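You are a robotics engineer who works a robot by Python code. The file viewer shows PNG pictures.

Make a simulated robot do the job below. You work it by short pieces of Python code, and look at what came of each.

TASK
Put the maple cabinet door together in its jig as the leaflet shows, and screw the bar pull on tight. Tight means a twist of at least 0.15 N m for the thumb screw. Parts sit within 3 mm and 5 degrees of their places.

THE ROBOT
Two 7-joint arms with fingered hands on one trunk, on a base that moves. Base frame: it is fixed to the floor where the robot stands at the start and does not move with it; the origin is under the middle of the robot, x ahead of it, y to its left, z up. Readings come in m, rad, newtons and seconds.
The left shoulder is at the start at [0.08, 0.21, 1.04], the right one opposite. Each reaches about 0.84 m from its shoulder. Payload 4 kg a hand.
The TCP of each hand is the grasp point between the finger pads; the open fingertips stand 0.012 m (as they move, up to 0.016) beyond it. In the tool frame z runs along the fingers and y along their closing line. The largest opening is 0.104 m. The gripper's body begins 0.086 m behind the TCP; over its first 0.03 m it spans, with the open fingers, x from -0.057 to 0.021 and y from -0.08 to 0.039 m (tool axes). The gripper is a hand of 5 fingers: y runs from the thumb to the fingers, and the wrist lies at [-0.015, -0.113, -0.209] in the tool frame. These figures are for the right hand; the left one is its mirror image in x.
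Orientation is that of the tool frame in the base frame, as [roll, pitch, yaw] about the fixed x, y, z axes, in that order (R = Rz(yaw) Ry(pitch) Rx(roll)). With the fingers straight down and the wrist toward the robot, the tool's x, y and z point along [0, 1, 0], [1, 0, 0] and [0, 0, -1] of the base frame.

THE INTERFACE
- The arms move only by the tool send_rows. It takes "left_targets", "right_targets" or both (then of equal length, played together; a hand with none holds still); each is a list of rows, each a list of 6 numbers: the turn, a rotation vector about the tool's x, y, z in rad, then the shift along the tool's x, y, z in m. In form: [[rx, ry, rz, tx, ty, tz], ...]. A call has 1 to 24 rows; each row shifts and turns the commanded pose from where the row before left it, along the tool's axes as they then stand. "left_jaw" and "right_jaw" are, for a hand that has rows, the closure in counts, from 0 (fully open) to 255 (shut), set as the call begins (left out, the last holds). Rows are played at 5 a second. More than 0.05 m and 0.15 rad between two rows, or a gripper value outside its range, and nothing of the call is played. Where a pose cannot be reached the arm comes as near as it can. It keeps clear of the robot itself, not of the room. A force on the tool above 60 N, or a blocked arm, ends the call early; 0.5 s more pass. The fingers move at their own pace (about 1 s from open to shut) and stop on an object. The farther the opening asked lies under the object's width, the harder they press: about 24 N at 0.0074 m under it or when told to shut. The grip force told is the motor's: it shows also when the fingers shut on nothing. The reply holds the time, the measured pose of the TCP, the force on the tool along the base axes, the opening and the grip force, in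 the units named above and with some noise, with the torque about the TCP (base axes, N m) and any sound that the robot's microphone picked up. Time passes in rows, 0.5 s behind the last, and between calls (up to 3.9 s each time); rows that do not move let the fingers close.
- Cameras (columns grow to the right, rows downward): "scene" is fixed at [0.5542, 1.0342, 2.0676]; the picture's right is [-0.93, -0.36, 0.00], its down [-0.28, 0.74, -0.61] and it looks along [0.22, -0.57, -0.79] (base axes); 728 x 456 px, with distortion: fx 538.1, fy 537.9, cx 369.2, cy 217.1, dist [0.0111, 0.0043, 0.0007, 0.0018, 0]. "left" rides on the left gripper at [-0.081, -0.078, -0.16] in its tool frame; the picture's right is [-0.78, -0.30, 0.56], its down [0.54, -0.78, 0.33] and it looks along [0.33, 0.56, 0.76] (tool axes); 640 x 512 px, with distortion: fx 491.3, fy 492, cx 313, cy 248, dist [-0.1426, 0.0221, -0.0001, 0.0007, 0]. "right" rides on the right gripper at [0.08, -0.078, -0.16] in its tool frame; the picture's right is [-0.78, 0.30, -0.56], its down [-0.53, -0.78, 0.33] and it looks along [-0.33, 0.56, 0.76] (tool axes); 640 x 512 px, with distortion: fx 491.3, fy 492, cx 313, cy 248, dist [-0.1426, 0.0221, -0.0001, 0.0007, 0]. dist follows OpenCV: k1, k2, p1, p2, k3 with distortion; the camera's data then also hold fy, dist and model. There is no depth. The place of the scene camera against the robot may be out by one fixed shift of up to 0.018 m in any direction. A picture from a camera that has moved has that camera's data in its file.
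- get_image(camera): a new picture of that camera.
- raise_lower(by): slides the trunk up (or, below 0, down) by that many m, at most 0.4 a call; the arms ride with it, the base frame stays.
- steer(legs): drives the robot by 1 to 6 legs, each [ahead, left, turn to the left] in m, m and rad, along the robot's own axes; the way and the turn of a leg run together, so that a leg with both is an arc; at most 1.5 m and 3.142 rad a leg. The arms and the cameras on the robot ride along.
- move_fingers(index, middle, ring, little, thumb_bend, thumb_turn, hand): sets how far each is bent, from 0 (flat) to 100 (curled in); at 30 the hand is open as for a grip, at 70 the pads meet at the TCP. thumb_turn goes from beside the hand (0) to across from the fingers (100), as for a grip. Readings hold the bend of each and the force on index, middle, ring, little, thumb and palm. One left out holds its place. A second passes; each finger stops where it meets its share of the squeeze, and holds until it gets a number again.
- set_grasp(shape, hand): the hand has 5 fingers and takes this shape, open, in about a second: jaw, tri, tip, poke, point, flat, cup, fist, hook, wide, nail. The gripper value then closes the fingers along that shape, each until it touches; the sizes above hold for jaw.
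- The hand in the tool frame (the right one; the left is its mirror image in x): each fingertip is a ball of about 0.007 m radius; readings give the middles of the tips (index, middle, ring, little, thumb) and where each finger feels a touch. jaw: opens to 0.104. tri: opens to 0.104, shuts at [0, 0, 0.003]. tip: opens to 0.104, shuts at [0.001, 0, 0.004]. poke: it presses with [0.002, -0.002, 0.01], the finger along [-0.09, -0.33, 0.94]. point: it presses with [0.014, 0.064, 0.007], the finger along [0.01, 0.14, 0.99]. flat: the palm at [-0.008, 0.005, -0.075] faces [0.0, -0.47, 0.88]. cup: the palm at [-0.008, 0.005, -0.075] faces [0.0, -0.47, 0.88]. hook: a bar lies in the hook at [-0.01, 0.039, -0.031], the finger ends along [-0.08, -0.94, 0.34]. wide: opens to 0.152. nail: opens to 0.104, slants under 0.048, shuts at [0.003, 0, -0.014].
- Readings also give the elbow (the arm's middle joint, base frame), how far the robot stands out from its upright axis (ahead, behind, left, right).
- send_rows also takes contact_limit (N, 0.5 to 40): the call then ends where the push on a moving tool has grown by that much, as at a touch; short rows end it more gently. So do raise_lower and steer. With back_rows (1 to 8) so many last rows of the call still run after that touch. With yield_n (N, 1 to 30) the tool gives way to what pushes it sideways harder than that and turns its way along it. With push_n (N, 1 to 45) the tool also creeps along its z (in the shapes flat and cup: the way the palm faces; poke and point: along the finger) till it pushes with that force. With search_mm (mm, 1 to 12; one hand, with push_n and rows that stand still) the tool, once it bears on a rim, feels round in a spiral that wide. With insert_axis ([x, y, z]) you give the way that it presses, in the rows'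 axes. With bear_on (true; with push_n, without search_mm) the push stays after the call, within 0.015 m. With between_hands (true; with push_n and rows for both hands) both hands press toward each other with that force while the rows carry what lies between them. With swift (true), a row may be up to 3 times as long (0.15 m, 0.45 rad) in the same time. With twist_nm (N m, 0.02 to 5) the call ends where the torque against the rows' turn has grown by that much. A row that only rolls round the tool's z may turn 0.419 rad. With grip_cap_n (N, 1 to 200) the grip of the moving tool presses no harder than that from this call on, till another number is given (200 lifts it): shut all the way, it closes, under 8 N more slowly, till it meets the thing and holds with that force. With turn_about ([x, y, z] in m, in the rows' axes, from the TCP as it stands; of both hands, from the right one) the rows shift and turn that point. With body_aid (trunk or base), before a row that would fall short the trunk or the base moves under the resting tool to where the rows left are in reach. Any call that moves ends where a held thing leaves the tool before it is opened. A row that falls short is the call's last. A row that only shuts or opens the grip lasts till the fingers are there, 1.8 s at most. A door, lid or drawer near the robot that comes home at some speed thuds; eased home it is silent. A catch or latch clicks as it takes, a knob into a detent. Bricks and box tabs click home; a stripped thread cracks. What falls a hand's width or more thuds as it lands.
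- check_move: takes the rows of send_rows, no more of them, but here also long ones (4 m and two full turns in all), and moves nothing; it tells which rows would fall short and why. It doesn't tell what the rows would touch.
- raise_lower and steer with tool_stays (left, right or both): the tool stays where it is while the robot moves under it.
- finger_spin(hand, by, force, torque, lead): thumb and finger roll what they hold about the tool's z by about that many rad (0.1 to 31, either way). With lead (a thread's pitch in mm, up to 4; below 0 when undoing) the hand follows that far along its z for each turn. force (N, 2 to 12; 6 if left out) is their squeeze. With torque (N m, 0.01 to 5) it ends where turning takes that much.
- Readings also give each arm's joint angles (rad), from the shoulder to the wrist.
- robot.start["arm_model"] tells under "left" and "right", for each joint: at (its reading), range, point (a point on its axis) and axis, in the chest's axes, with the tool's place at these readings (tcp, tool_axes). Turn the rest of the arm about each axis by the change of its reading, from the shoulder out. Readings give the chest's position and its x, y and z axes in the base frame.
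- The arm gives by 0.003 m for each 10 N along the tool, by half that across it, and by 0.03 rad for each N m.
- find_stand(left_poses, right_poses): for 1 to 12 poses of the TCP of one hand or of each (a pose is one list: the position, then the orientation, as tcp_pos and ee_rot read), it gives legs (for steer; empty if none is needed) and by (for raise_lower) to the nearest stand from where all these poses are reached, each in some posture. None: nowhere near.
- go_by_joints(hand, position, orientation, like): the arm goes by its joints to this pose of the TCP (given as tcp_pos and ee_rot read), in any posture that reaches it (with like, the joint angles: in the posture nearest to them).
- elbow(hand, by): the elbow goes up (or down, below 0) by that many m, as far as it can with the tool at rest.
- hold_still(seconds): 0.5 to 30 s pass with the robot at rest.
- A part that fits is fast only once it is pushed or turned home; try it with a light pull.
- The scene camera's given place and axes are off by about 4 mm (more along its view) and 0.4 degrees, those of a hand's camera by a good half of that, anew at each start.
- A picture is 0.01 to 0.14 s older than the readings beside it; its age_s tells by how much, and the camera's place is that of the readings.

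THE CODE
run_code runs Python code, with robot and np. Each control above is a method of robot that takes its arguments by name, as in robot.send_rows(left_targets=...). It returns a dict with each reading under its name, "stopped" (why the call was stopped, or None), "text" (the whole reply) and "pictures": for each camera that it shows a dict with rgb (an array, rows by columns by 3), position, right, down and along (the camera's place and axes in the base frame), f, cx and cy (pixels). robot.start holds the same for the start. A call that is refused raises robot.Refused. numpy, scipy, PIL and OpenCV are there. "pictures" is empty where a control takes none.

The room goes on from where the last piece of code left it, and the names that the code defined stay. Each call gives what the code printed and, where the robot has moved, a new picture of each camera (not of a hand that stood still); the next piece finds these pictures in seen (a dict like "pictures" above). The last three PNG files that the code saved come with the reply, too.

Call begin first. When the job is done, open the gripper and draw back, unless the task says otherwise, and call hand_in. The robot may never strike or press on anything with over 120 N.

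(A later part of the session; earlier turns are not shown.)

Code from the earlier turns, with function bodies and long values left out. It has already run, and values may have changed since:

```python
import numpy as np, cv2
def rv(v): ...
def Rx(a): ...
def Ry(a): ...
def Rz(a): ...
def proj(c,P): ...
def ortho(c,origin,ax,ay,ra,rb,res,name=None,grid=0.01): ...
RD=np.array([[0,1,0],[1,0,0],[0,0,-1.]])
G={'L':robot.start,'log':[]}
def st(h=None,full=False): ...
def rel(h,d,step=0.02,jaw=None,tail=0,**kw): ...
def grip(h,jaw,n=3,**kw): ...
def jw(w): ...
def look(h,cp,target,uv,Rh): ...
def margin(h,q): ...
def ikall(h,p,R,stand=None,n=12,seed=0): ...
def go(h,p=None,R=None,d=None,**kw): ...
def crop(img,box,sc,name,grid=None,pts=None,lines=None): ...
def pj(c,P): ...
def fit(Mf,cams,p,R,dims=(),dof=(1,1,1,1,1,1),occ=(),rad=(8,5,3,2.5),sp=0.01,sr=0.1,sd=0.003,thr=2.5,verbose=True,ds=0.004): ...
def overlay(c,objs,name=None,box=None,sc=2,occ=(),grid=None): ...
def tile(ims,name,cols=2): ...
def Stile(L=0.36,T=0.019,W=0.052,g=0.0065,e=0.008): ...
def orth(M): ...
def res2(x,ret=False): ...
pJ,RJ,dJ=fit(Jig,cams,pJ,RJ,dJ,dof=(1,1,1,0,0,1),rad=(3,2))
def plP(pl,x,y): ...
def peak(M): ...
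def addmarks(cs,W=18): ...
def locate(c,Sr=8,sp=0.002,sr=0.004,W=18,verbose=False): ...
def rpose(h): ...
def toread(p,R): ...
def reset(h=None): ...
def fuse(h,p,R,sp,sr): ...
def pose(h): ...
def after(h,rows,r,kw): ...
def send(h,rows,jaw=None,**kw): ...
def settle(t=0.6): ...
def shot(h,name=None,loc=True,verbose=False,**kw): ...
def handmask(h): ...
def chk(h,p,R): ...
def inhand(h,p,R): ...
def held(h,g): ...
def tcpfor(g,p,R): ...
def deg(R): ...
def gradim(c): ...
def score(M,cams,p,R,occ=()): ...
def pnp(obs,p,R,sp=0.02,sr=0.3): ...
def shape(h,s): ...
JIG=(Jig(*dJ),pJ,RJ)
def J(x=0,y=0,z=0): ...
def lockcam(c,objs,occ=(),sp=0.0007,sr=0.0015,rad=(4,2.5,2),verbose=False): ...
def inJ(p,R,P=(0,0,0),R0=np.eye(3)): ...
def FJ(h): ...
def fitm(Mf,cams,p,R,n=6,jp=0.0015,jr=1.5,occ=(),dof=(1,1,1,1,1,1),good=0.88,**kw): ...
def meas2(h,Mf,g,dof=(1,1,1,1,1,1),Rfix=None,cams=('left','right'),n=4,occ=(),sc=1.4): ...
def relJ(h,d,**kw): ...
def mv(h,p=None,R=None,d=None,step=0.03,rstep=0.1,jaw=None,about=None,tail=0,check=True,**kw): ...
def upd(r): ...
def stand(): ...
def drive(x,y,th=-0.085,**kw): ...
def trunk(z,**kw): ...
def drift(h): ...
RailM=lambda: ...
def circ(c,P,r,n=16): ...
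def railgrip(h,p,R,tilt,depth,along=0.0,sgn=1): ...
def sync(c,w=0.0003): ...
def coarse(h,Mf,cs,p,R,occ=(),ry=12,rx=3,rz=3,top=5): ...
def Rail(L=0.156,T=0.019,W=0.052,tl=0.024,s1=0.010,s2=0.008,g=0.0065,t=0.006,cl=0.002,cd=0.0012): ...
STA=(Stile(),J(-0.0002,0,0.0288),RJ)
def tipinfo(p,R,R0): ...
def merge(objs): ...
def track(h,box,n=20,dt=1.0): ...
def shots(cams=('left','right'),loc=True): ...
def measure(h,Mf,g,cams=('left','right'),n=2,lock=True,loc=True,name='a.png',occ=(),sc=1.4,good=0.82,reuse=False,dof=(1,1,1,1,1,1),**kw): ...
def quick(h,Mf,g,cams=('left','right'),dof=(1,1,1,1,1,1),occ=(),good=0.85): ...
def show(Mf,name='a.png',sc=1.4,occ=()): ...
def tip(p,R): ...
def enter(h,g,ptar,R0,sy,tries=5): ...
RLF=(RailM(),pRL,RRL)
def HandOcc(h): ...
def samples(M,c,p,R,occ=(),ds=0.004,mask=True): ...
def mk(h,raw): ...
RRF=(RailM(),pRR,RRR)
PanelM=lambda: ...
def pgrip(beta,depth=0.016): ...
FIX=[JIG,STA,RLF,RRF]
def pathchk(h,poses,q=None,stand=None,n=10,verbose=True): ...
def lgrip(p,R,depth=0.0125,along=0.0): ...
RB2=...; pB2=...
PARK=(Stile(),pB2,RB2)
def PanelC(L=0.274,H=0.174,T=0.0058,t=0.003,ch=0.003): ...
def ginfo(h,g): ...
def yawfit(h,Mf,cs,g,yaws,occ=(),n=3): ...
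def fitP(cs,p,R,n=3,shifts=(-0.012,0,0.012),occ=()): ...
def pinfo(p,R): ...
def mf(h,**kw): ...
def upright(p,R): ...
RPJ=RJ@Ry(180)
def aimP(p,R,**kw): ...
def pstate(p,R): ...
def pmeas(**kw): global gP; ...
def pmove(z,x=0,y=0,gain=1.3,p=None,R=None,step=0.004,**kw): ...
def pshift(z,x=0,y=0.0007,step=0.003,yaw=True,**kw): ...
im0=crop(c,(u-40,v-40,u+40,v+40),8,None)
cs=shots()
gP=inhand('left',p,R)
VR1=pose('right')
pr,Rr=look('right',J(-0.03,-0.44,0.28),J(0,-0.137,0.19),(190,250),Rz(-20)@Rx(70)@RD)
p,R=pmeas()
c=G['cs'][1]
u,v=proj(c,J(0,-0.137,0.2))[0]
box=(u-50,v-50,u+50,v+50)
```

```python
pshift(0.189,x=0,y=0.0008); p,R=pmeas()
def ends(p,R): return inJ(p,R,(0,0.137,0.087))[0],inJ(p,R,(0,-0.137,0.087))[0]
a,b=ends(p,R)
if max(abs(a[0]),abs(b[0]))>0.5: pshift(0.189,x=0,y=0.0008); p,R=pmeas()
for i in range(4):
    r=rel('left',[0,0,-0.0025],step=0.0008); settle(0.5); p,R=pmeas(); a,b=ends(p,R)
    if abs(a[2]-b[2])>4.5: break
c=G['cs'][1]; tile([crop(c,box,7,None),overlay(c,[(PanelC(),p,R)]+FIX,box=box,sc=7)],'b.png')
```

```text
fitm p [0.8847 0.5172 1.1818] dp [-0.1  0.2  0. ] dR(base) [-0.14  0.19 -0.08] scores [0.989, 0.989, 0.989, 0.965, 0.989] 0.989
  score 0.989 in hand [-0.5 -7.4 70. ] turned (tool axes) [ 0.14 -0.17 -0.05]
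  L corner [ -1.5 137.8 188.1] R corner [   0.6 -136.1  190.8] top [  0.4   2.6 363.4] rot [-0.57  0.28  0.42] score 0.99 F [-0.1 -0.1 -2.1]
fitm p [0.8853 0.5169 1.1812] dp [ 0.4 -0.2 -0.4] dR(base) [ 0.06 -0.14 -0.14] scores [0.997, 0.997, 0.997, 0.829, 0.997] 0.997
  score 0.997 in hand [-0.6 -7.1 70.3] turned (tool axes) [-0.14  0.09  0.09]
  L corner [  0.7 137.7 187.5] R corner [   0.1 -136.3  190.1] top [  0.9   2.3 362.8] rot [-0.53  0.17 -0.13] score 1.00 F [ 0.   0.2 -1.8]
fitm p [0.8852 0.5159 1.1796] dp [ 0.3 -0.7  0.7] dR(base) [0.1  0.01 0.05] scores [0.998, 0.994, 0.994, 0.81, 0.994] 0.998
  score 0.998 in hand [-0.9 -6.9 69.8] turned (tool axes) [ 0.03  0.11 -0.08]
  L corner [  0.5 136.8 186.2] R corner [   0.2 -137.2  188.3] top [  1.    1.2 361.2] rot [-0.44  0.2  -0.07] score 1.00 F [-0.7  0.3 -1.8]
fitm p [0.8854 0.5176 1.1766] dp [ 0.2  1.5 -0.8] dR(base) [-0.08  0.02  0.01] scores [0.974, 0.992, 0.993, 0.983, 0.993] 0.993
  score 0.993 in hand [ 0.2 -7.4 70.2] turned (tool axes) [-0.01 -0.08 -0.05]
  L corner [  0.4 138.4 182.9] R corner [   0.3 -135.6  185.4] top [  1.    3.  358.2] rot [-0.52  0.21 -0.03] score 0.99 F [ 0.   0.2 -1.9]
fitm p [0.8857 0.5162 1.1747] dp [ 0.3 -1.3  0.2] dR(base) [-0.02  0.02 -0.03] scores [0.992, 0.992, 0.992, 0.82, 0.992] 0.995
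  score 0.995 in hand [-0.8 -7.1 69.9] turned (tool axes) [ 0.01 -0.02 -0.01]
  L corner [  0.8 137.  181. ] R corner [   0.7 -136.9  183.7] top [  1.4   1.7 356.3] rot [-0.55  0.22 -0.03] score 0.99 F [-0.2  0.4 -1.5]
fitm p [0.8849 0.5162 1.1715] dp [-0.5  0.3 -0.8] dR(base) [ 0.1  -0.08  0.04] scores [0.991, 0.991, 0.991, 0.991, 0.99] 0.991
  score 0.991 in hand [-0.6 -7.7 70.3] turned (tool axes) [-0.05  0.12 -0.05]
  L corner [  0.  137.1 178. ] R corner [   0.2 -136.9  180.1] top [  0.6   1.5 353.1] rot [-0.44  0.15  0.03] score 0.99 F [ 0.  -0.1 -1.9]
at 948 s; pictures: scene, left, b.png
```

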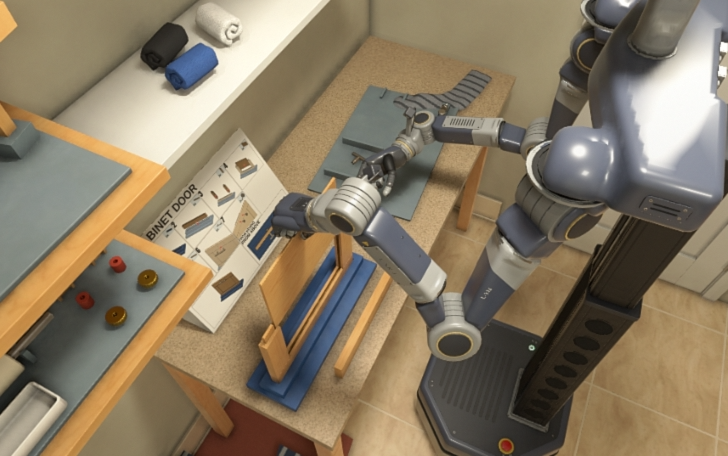

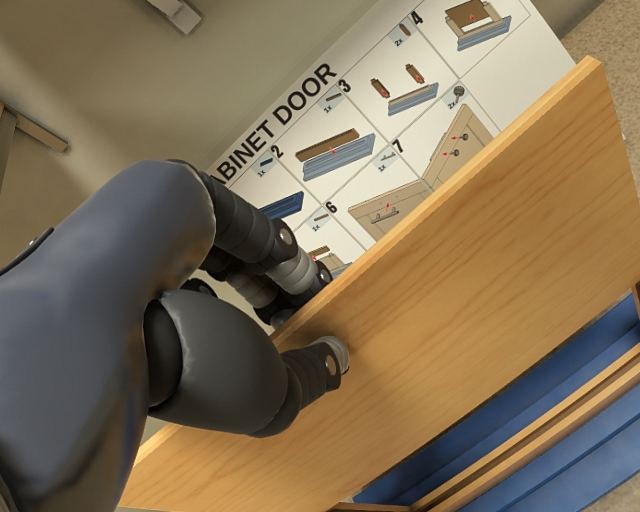

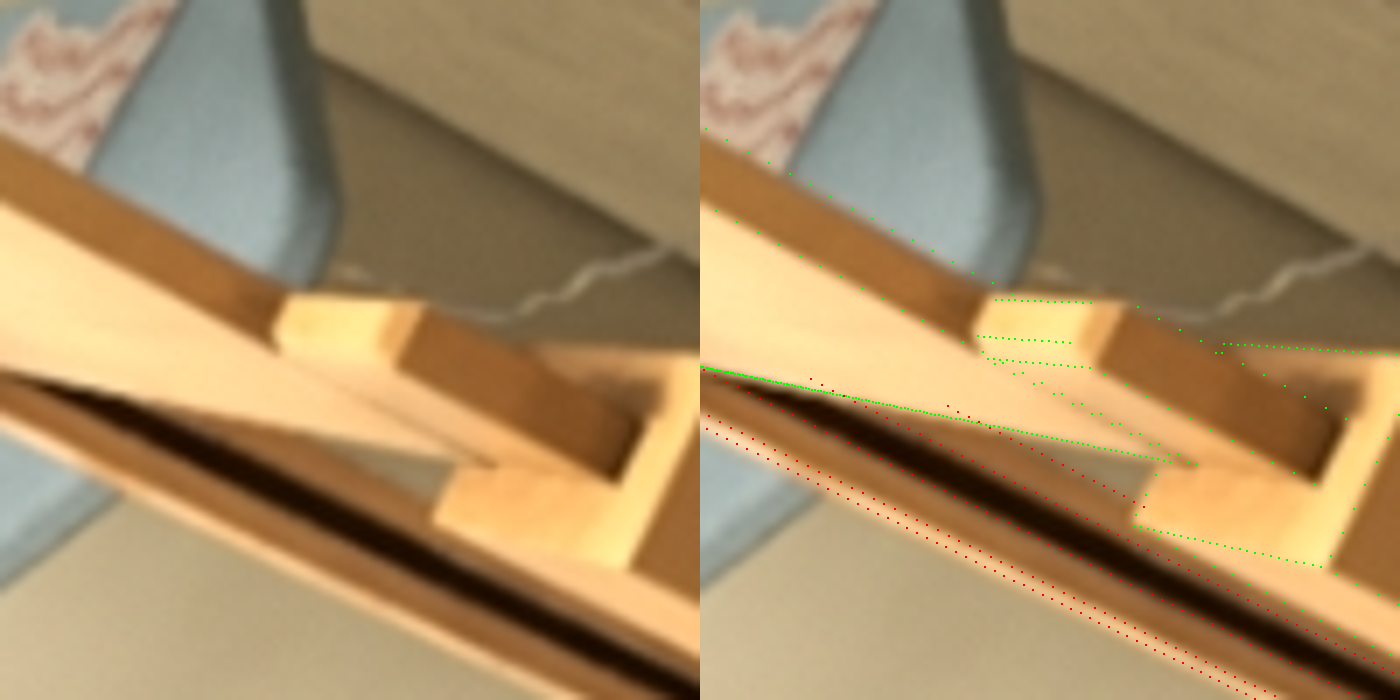

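```python
pt,Rt=pose('left'); go('left',pt+RJ@[-0.0004,-0.0007,-0.004],RJ@Rx(0.4)@RJ.T@Rt,step=0.001); p,R=pmeas()
for dz in (0.012,0.02,0.03,0.03,0.03):
    a,b=ends(p,R)
    if abs(a[2]-b[2])>4.5: break
    t=inJ(p,R,(0,0,-0.07))[0]; d=np.array([-np.clip(t[0],-1,1)*0.0006,-np.clip(t[1]-0.4,-1,1)*0.0006,-dz])
    r=rel('left',RJ@d,step=0.003,contact_limit=2.5); settle(0.5); p,R=pmeas()
    if r['stopped']: break
show(PanelC)
```

```text
fitm p [0.885  0.5165 1.1674] dp [ 0.7  0.3 -0.4] dR(base) [-0.25 -0.   -0.  ] scores [0.99, 0.99, 0.99, 0.988, 0.99] 0.99
  score 0.990 in hand [-0.3 -7.2 70.4] turned (tool axes) [-0.07 -0.17 -0.04]
  L corner [  0.1 137.4 174. ] R corner [   0.3 -136.6  176. ] top [  0.5   1.7 349. ] rot [-0.41  0.11  0.05] score 0.99 F [ 0.1  0.  -1.8]
fitm p [0.8852 0.516  1.1541] dp [ 0.7 -0.  -1.6] dR(base) [-0.08  0.16 -0.13] scores [0.982, 0.982, 0.982, 0.982, 0.981] 0.981
  score 0.981 in hand [-1.8 -5.3 73.7] turned (tool axes) [ 0.58  0.41 -0.13]
  L corner [  0.3 136.7 160.3] R corner [   0.1 -137.3  163.1] top [  1.    1.5 335.7] rot [-0.59  0.26 -0.04] score 0.98 F [ 0.2 -0.3 -2. ]
fitm p [0.8842 0.5153 1.1362] dp [-0.2  0.5  2.3] dR(base) [ 0.08 -1.03 -0.22] scores [0.952, 0.951, 0.964, 0.95, 0.956] 0.947
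  score 0.947 in hand [-0.8 -6.  70.9] turned (tool axes) [-0.98  0.29  0.16]
  L corner [  0.1 136.8 143.8] R corner [   0.5 -137.2  143.8] top [ -1.   -0.3 317.8] rot [ 0.02 -0.41  0.09] score 0.95 F [-0.2 -0.2 -1.7]
fitm p [0.8845 0.5157 1.1061] dp [-0.5  0.6  0.2] dR(base) [-0.44  0.35 -0.18] scores [0.966, 0.962, 0.966, 0.932, 0.968] 0.968
  score 0.968 in hand [-0.4 -6.9 70.3] turned (tool axes) [ 0.21 -0.53  0.07]
  L corner [  0.2 136.5 112.6] R corner [   0.  -137.5  114.8] top [ -0.2   0.9 287.7] rot [-0.46 -0.11 -0.02] score 0.97 F [ 0.1  0.  -1.6]
fitm p [0.8848 0.5164 1.0784] dp [0.3 0.4 2.2] dR(base) [ 0.35  0.73 -0.08] scores [0.926, 0.934, 0.969, 0.93, 0.967] 0.969
  score 0.969 in hand [-0.2 -6.6 67.9] turned (tool axes) [0.79 0.12 0.05]
  L corner [ -0.7 137.6  85.6] R corner [  -0.9 -136.4   86.5] top [  1.2   1.2 260. ] rot [-0.2   0.64 -0.05] score 0.97 F [-0.6 -0.1 -1.7]
fitm p [0.8841 0.5146 1.0489] dp [ 0.  -0.5  0.2] dR(base) [ 0.28 -0.43  0.04] scores [0.959, 0.958, 0.959, 0.911, 0.97] 0.959
  score 0.959 in hand [-0.3 -6.6 67.7] turned (tool axes) [-0.35  0.39 -0.05]
  L corner [ -0.8 136.2  56.7] R corner [  -0.6 -137.8   56.2] top [  0.   -1.1 230.5] rot [0.12 0.25 0.04] score 0.96 F [ 0.4  0.5 -1.9]
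at 963 s; pictures: scene, left, a.png
```

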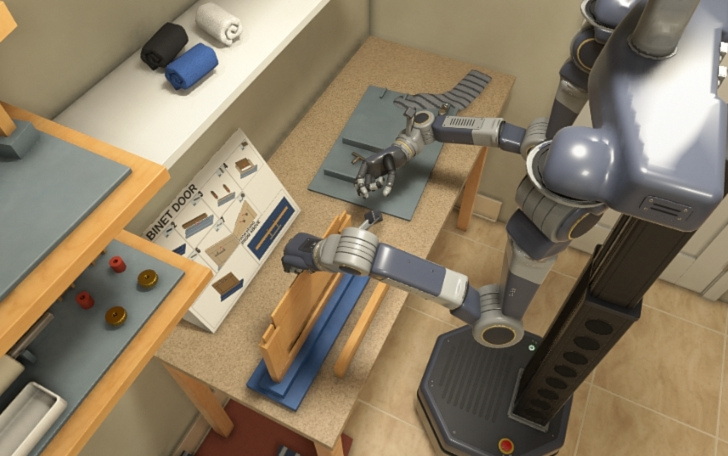

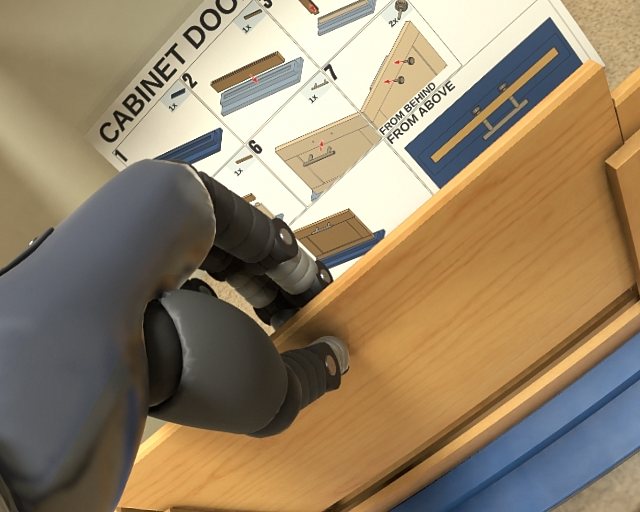

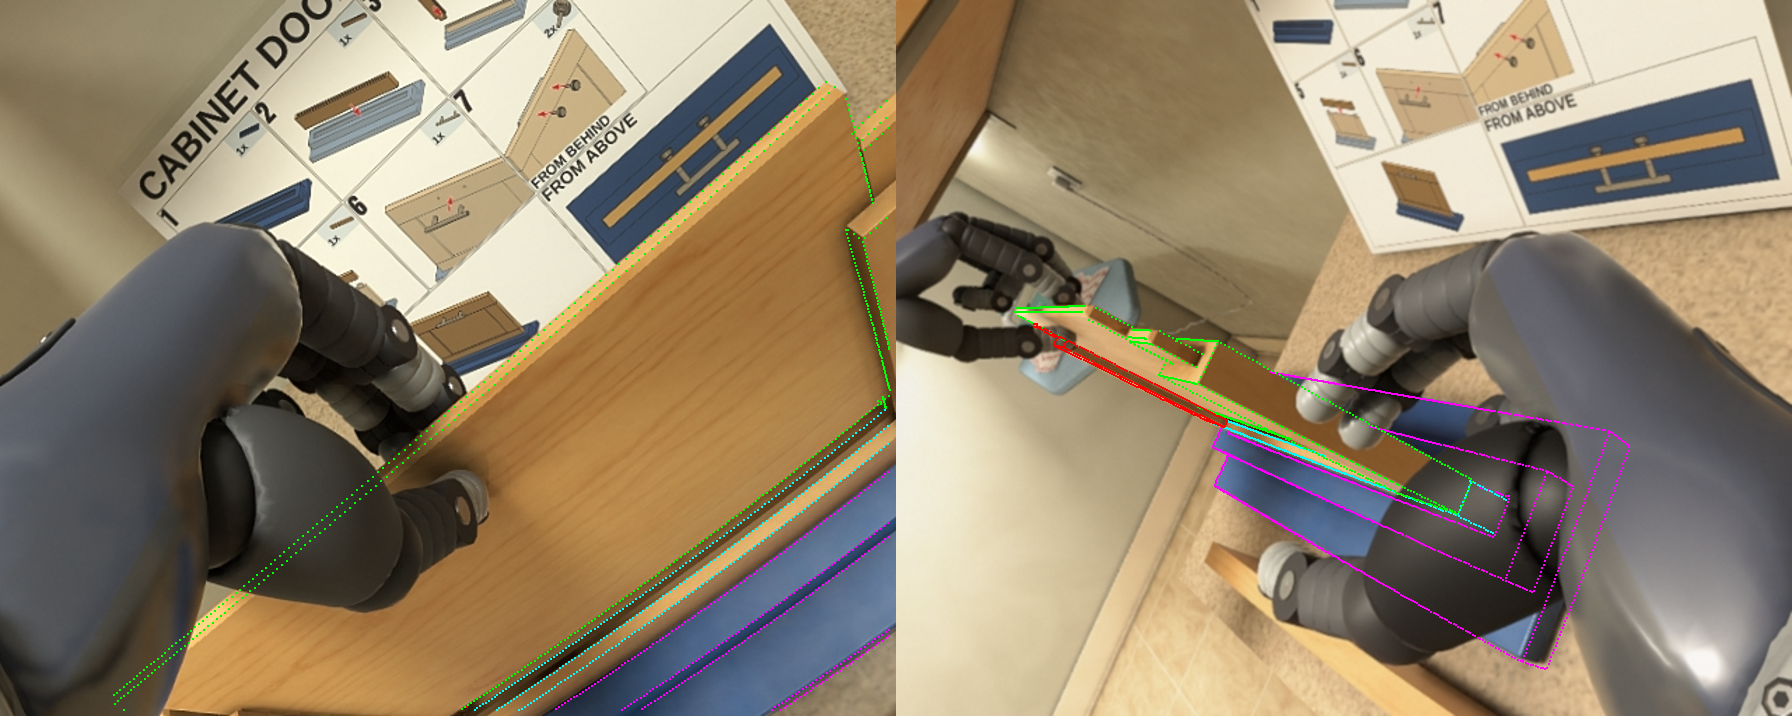

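```python
r=rel('left',RJ@np.array([0.0003,0.0008,-0.022]),step=0.003,contact_limit=2.5); settle(0.5); p,R=pmeas()
if not r['stopped']:
    r=rel('left',[0,0,-0.02],step=0.0012,contact_limit=3); settle(0.5); p,R=pmeas()
show(PanelC); st('left')
```

```text
fitm p [0.8844 0.5148 1.0264] dp [-0.1 -0.7 -0.8] dR(base) [-0.43  0.25 -0.14] scores [0.96, 0.957, 0.945, 0.945, 0.955] 0.958
  score 0.958 in hand [-0.7 -6.9 68.1] turned (tool axes) [ 0.2  -0.51  0.02]
  L corner [ -0.4 135.9  33.3] R corner [  -0.8 -138.1   34.6] top [  0.4  -0.3 207.9] rot [-0.28  0.32 -0.08] score 0.96 F [ 0.1 -0.2 -1.4]
  >> stopped in row 16 (left hand): the force on the tool changed by as much as was asked
fitm p [0.8789 0.5109 1.0136] dp [-5.6 -3.5  2.8] dR(base) [ 2.86  2.97 -0.46] scores [0.713, 0.717, 0.693, 0.785, 0.775] 0.791
fitm p [0.8808 0.5236 1.0182] dp [ 2.4 13.3 -0.5] dR(base) [-1.55 -1.    0.5 ] scores [0.748, 0.936, 0.891, 0.785, 0.937] 0.931
  score 0.931 in hand [  7.1 -12.4  59.6] turned (tool axes) [ 1.4 -0.3  0. ]
  L corner [ -6.6 144.5  25.4] R corner [  -7.3 -129.5   26.3] top [ -2.1   8.  199.8] rot [-0.17  1.59 -0.15] score 0.93 F [-0.2  0.1 -0.2]
left p [0.8838 0.5149 1.0788] z [ 0.118 -0.023 -0.993] y [ 0.959 -0.256  0.12 ] F [0.0, 0.8, -0.9] T [0.03, -0.01, 0.03] open 0.0042 g 6.5 ff [2.8, 3.8, 0.0, 0.0, 6.8, 0.0]
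at 970 s; pictures: scene, left, a.png
```

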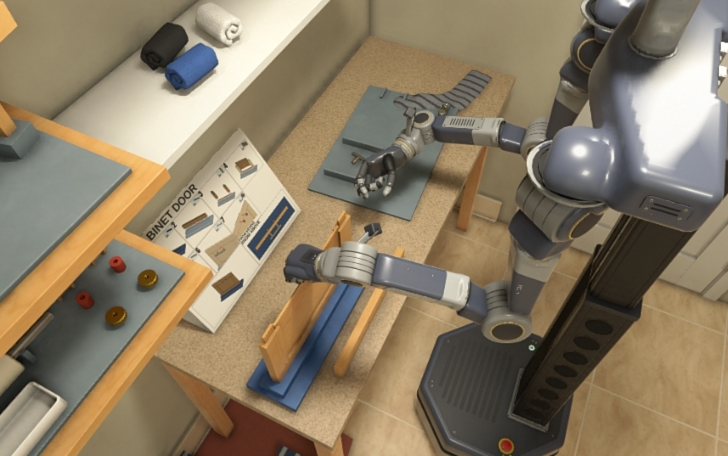

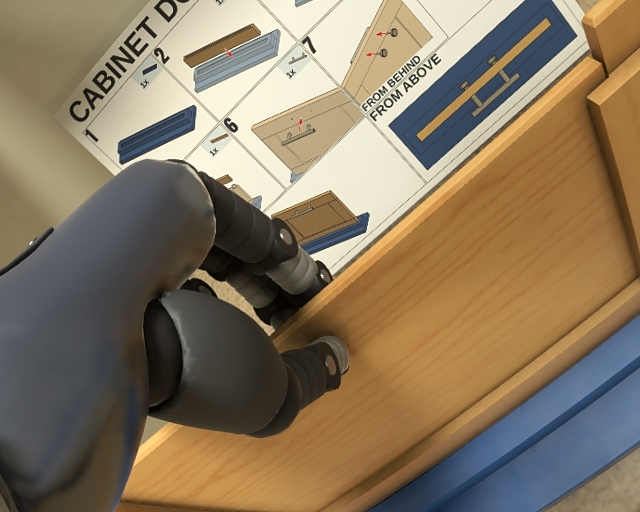

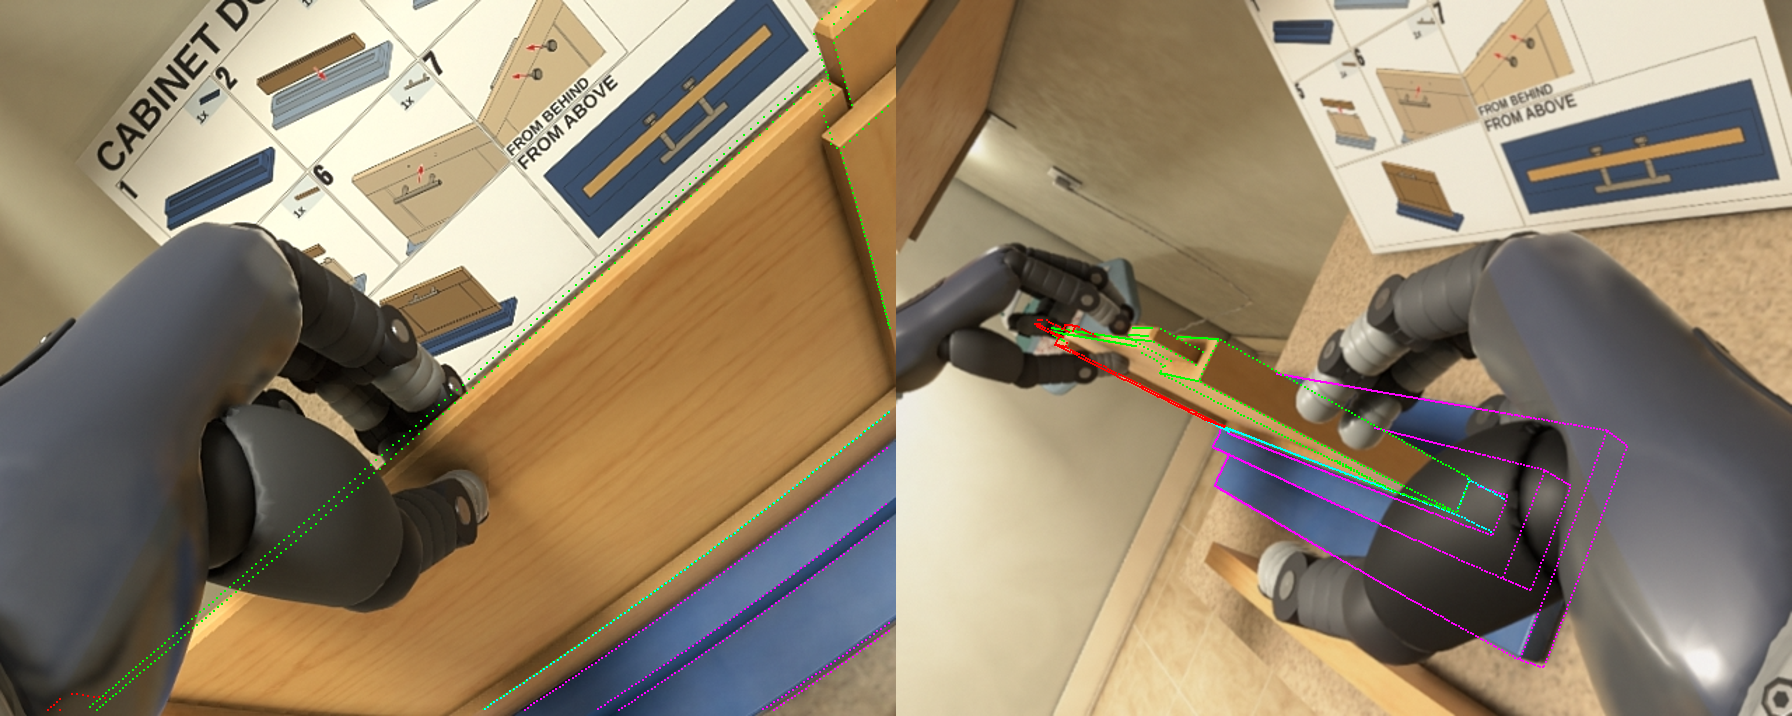

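```python
mf('left',index=64,middle=64,thumb_bend=64); mf('left',index=56,middle=56,thumb_bend=56)
rel('left',[0,0,0.07],step=0.008); settle()
go('left',J(-0.06,0.03,0.29),RJ@Ry(-15)@RD)
go('right',(0.76,0.24,1.13)); go('right',*VR1)
pPF=J(0,0,0.0188+0.087); cs=shots()
for c in cs: lockcam(c,FIX,occ=[(PanelC(),pPF,RPJ)])
p,R,_=fit(PanelC,cs,pPF,RPJ,occ=FIX,dof=(0,1,1,1,0,0),rad=(4,2,2),sp=0.003); pstate(p,R)
tile([overlay(c,[(PanelC(),p,R)]+FIX,sc=1.4) for c in cs],'a.png')
```

```text
bend [65.0, 64.0, 95.0, 96.0, 64.0, 100.0] ff [0.0, 0.0, 0.0, 0.1, 0.0, 0.0] tips [[-6.7, 11.6, 5.6], [9.8, 16.5, 2.8], [1.6, -12.7, 2.6]] g 0.1
bend [56.0, 56.0, 95.0, 96.0, 56.0, 100.0] ff [0.0, 0.1, 0.0, 0.0, 0.0, 0.1] tips [[-6.2, 24.7, 4.2], [11.2, 24.8, 3.5], [4.5, -26.5, 3.2]] g 0.0
fit p [0.8845 0.5154 1.0121] dp [-0.  -0.1  0.9] drot(obj,deg) [-0.14 -0.   -0.  ] dims [] res [(116, 0.25), (140, 0.5)]
  L corner [  0.  137.1  20. ] R corner [   0.  -136.9   19.4] top [  0.   -0.3 193.7] rot [ 0.14 -0.    0.  ] score 0.93 F [-0.2 -0.1  0. ]
at 982 s; pictures: scene, right, left, a.png
```

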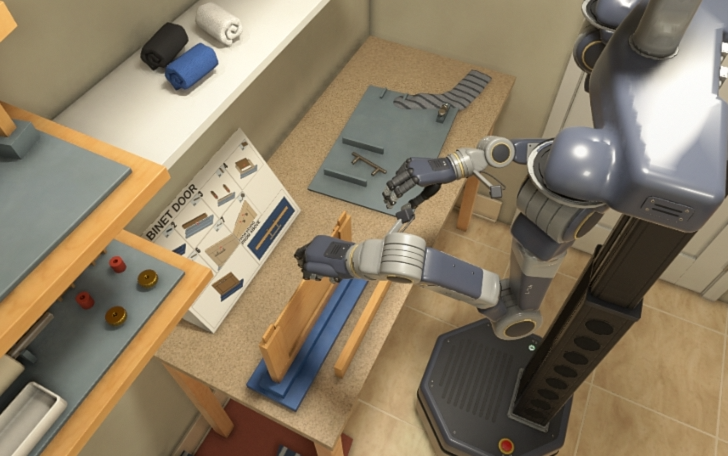

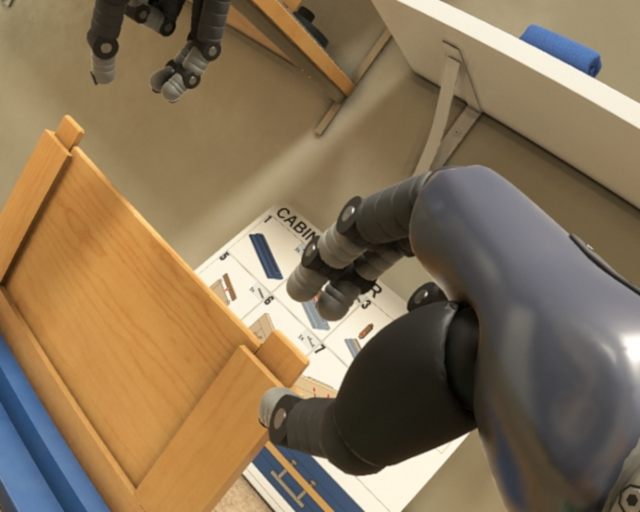

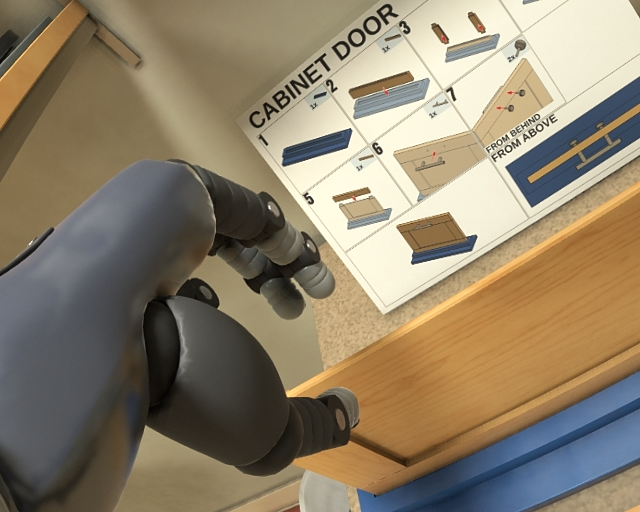

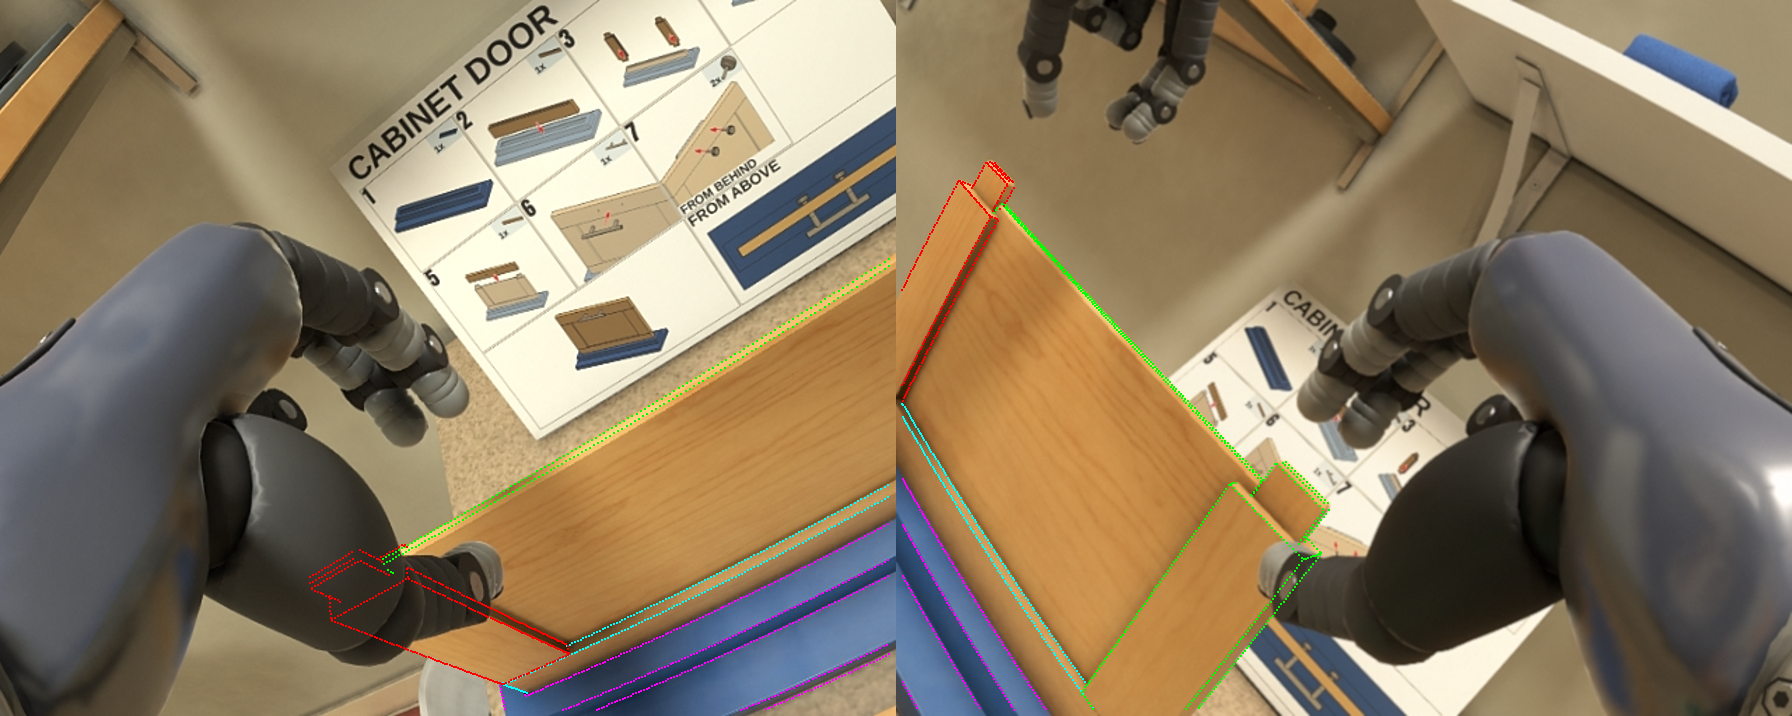

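```python
PAN=(PanelC(),J(0,0,0.0197+0.087),RPJ); FIX[:]=[JIG,STA,RLF,RRF,PAN]
Rt=RB2@np.array([[0,1,0],[1,0,0],[0,0,-1.]]).T@np.eye(3); Rt=RB2@Rx(180)@RD; print(deg(Rt@RD.T))
pgB=pB2+np.array([0,0,0.052-0.017])
go('left',J(-0.125,-0.06,0.27),Rt); shape('left','tri'); grip('left',jw(0.036),5)
go('left',pgB+[-0.005,0,0.07],Rt,step=0.02); st('left',True)
pr,Rr=look('right',J(-0.06,-0.52,0.2),pB2+[0,0,0.03],(170,280),Rz(-10)@Rx(60)@RD); print(pr,chk('right',pr,Rr)); go('right',(0.76,0.2,1.12)); go('right',pr,Rr)
cs=shots(); 
for c in cs: lockcam(c,FIX,occ=[PARK])
pB3,RB3=fitm(Stile,cs,pB2,RB2,n=2,occ=FIX,dof=(1,1,0,0,0,1))
tile([overlay(c,[(Stile(),pB3,RB3)]+FIX,sc=1.4) for c in cs],'a.png')
ortho(cs[1],pB3+RB3@[0.0095,0,0],RB3[:,1],-RB3[:,2],(-0.08,0.08),(0,0.052),0.0002,'b.png',grid=None)
```

```text
[ 0.08  0.09 -4.98]
left p [0.7617 0.4463 0.9655] z [-0.001  0.003 -1.   ] y [ 0.996 -0.087 -0.002] F [0.0, 0.1, -0.4] T [0.03, -0.02, 0.01] open 0.0337 g 0.1 ff [0.0, 0.1, 0.0, 0.0, 0.0, 0.1]
   q [0.878, -0.4, -0.508, 1.806, 0.129, -0.878, -0.552] elbow [0.3672, 0.3686, 1.1891] bend [56.0, 56.0, 95.0, 96.0, 58.0, 100.0] 
   tips [[-0.0089, 0.0255, 0.0041], [0.0089, 0.0251, 0.0041], [0.0252, -0.0074, -0.0554], [0.0356, -0.0084, -0.0624], [-0.0002, -0.0264, 0.0046]] 
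base [0.3757, 0.2588, -0.049] chest [0.375, 0.2553, 1.4606] t 991.3
[0.7707 0.1474 0.971 ] every row is in reach
fitm p [0.7666 0.4448 0.8599] dp [-0.2 -0.1  0. ] dR(base) [-0.    0.   -0.14] scores [0.948, 0.948, 0.948, 0.948, 0.95] 0.95
at 998 s; pictures: scene, right, left, a.png, b.png
```

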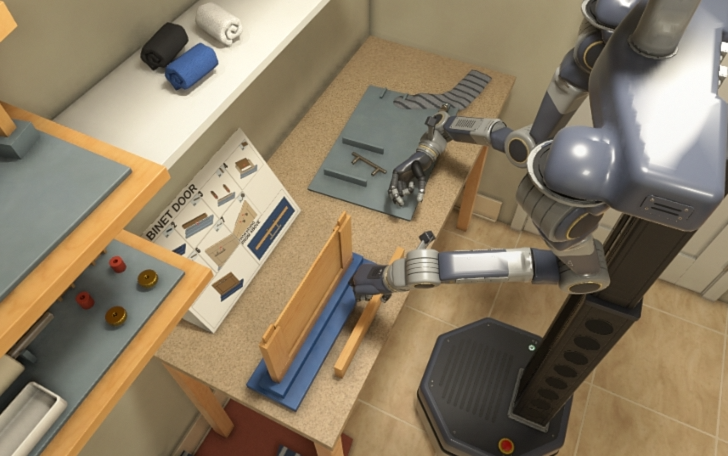

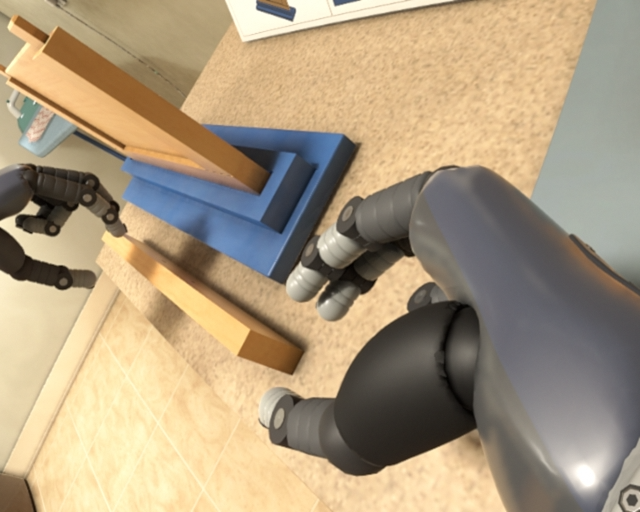

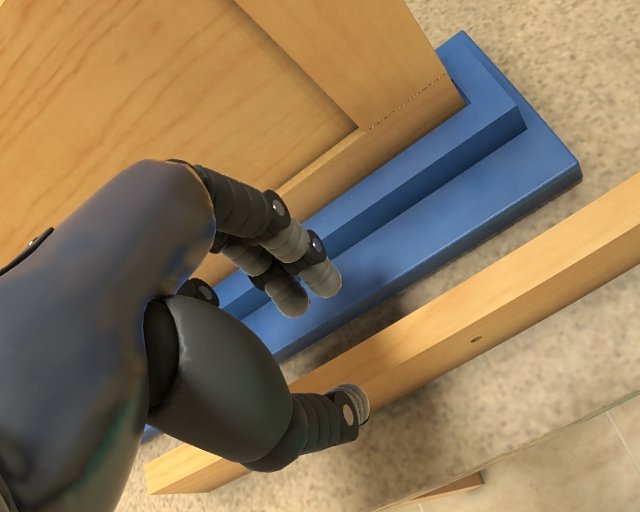

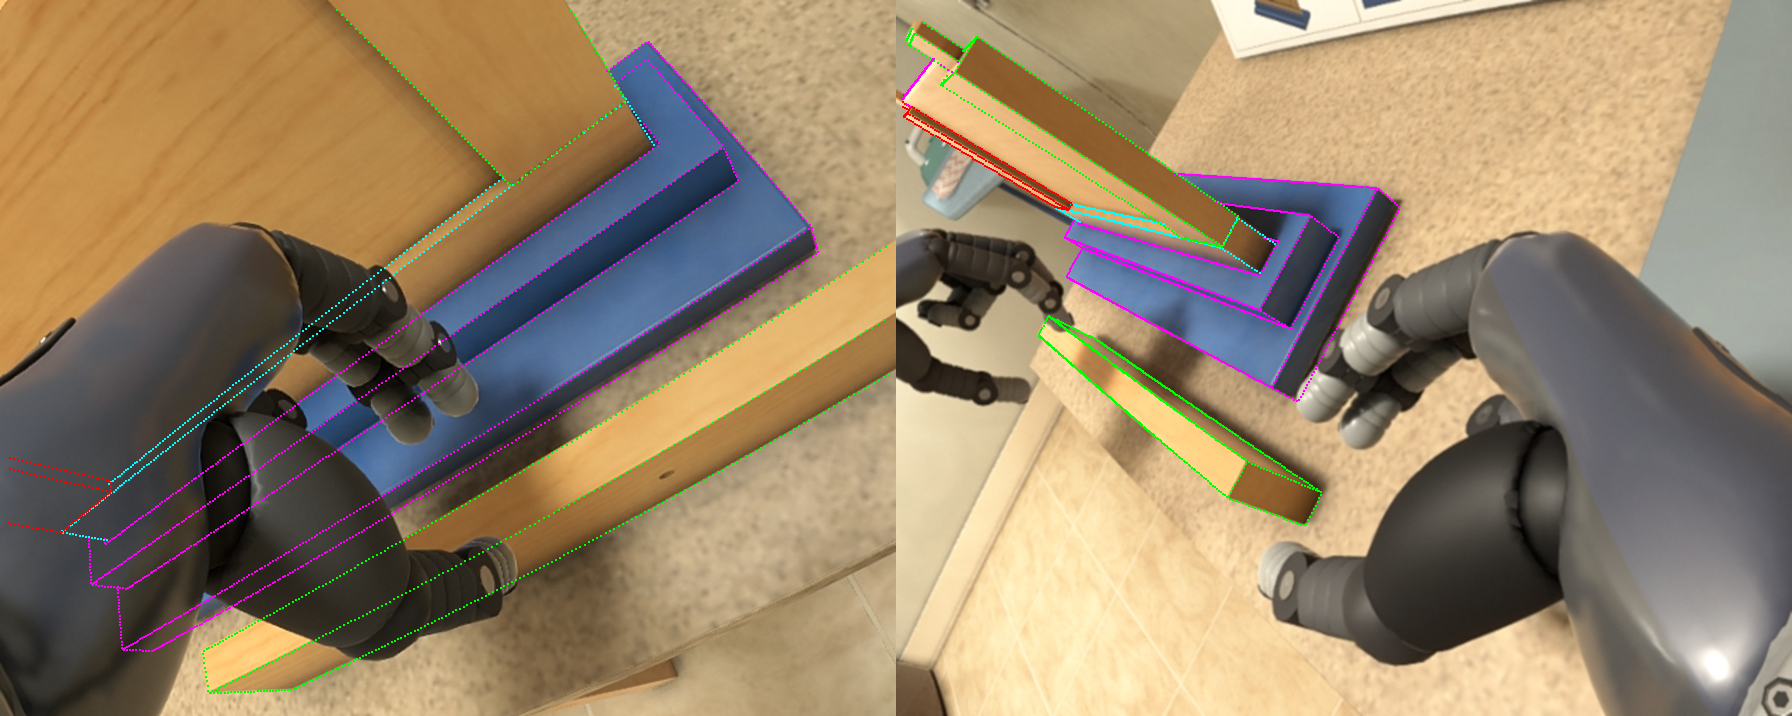

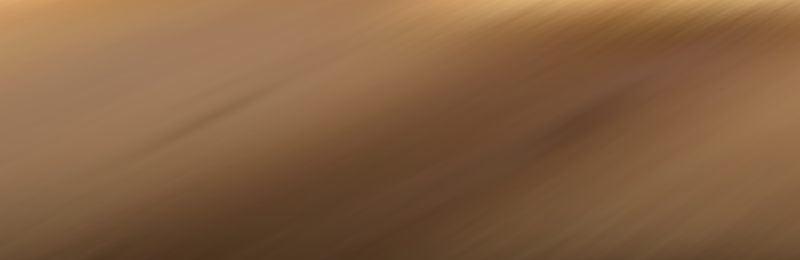

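```python
Rt=RB3@Rx(180)@RD; pgB=pB3+np.array([0,0,0.052-0.016])+Rt@[-0.001,0.0005,0]
go('left',pgB+[0,0,0.035],Rt,step=0.01); go('left',pgB,Rt,step=0.006,contact_limit=3); st('left')
for b in (60,62,64): mf('left',index=b,middle=b,thumb_bend=b)
gS=inhand('left',pB3,RB3); gS,p,R=measure('left',Stile,gS); print(p-pB3,deg(R@RB3.T))
```

```text
left p [0.767  0.4437 0.8958] z [-0.001 -0.001 -1.   ] y [ 0.996 -0.089 -0.001] F [0.5, 0.2, -0.3] T [0.0, 0.02, 0.03] open 0.0337 g 0.1 ff [0.0, 0.0, 0.1, 0.1, 0.0, 0.1]
bend [60.0, 60.0, 95.0, 96.0, 61.0, 100.0] ff [0.0, 0.0, 0.0, 0.0, 0.0, 0.1] tips [[-5.6, 19.5, 4.4], [10.9, 19.5, 4.1], [-1.8, -20.7, 4.7]] g 0.1
bend [62.0, 62.0, 95.0, 96.0, 63.0, 100.0] ff [0.0, 0.0, 0.0, 0.1, 0.0, 0.0] tips [[-5.6, 17.9, 3.9], [10.7, 17.6, 4.2], [-1.4, -17.3, 3.5]] g 0.0
bend [63.0, 63.0, 95.0, 96.0, 65.0, 100.0] ff [1.3, 1.4, 0.1, 0.0, 3.5, 0.0] tips [[-4.5, 15.2, 3.4], [10.1, 16.0, 5.4], [0.4, -14.9, 3.2]] g 3.1
fitm p [0.7663 0.4435 0.861 ] dp [ 0.1 -1.1  1.2] dR(base) [-0.03  0.6   0.22] scores [0.936, 0.937, 0.936, 0.935, 0.929] 0.937
  score 0.937 in hand [ 0.1 -0.3 34.7] turned (tool axes) [ 0.59 -0.08 -0.22]
[-0.0003 -0.0014  0.0011] [-0.12  0.57  0.24]
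at 1006 s; pictures: scene, left, a.png
```

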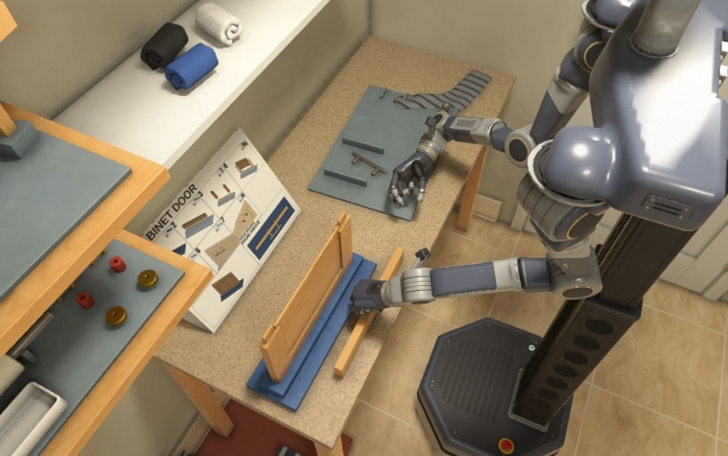

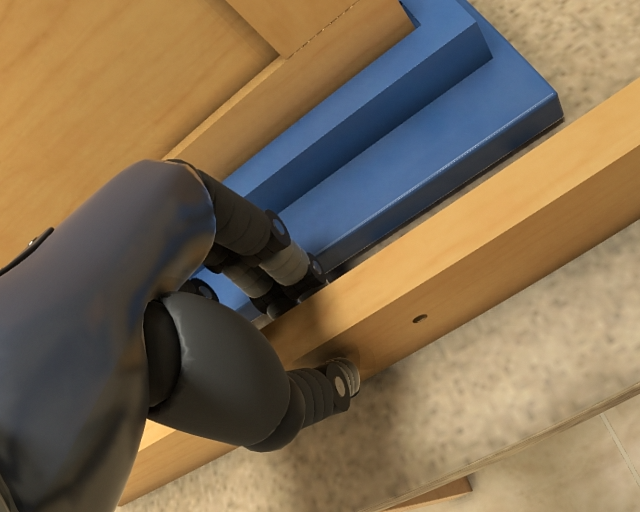

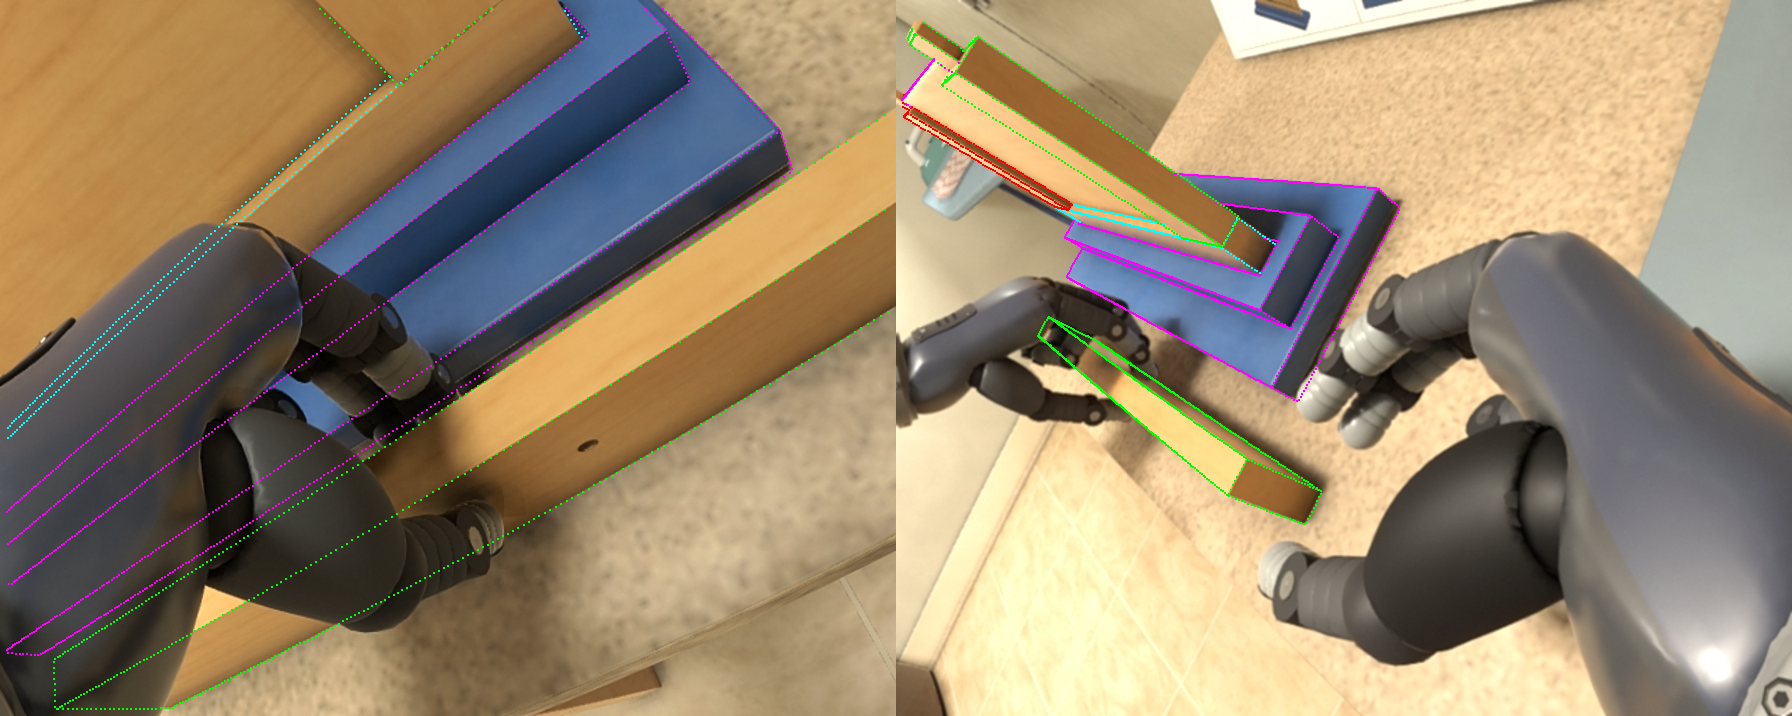

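```python
mf('left',index=66,middle=66,thumb_bend=66)
if G['L']['left_finger forces'][4]<8.5: mf('left',index=67,middle=67,thumb_bend=67)
rel('left',[0,0,0.008],step=0.0015)
for i in range(3):
    settle(1.0); gS,p,R=measure('left',Stile,gS); print(p-pB3,deg(R@RB3.T),G['L']['left_finger forces'],G['L']['left_mean force'])
```

```text
bend [67.0, 68.0, 95.0, 96.0, 67.0, 100.0] ff [6.5, 6.0, 0.0, 0.1, 11.4, 0.0] tips [[-7.4, 11.6, 3.5], [11.6, 10.8, 2.8], [-0.6, -18.3, 4.4]] g 11.7
fitm p [0.7655 0.445  0.868 ] dp [-0.6  1.3 -1. ] dR(base) [-0.31 -4.98  0.29] scores [0.63, 0.684, 0.935, 0.726, 0.619] 0.932
  score 0.932 in hand [ 1.3 -0.9 35.7] turned (tool axes) [-4.98  0.12 -0.27]
[-0.0011  0.0001  0.0081] [-0.51 -4.41  0.55] [5.8, 5.5, 0.0, 0.0, 11.5, 0.1] [-0.17, 0.08, -2.18]
fitm p [0.7654 0.4449 0.868 ] dp [-0. -0.  0.] dR(base) [ 0.01  0.   -0.01] scores [0.931, 0.93, 0.93, 0.931, 0.621] 0.927
  score 0.927 in hand [ 1.3 -0.9 35.7] turned (tool axes) [0.   0.01 0.01]
[-0.0011  0.0001  0.0081] [-0.51 -4.41  0.54] [5.8, 5.5, 0.0, 0.1, 11.4, 0.0] [-0.01, 0.17, -2.37]
fitm p [0.7654 0.4449 0.868 ] dp [-0. -0.  0.] dR(base) [ 0.   -0.01  0.  ] scores [0.934, 0.933, 0.934, 0.935, 0.625] 0.933
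  score 0.933 in hand [ 1.2 -1.  35.6] turned (tool axes) [-0.01  0.   -0.  ]
[-0.0012  0.0001  0.0082] [-0.5  -4.41  0.54] [5.7, 5.5, 0.1, 0.1, 11.6, 0.0] [-0.01, 0.12, -2.4]
at 1011 s; pictures: scene, left, a.png
```

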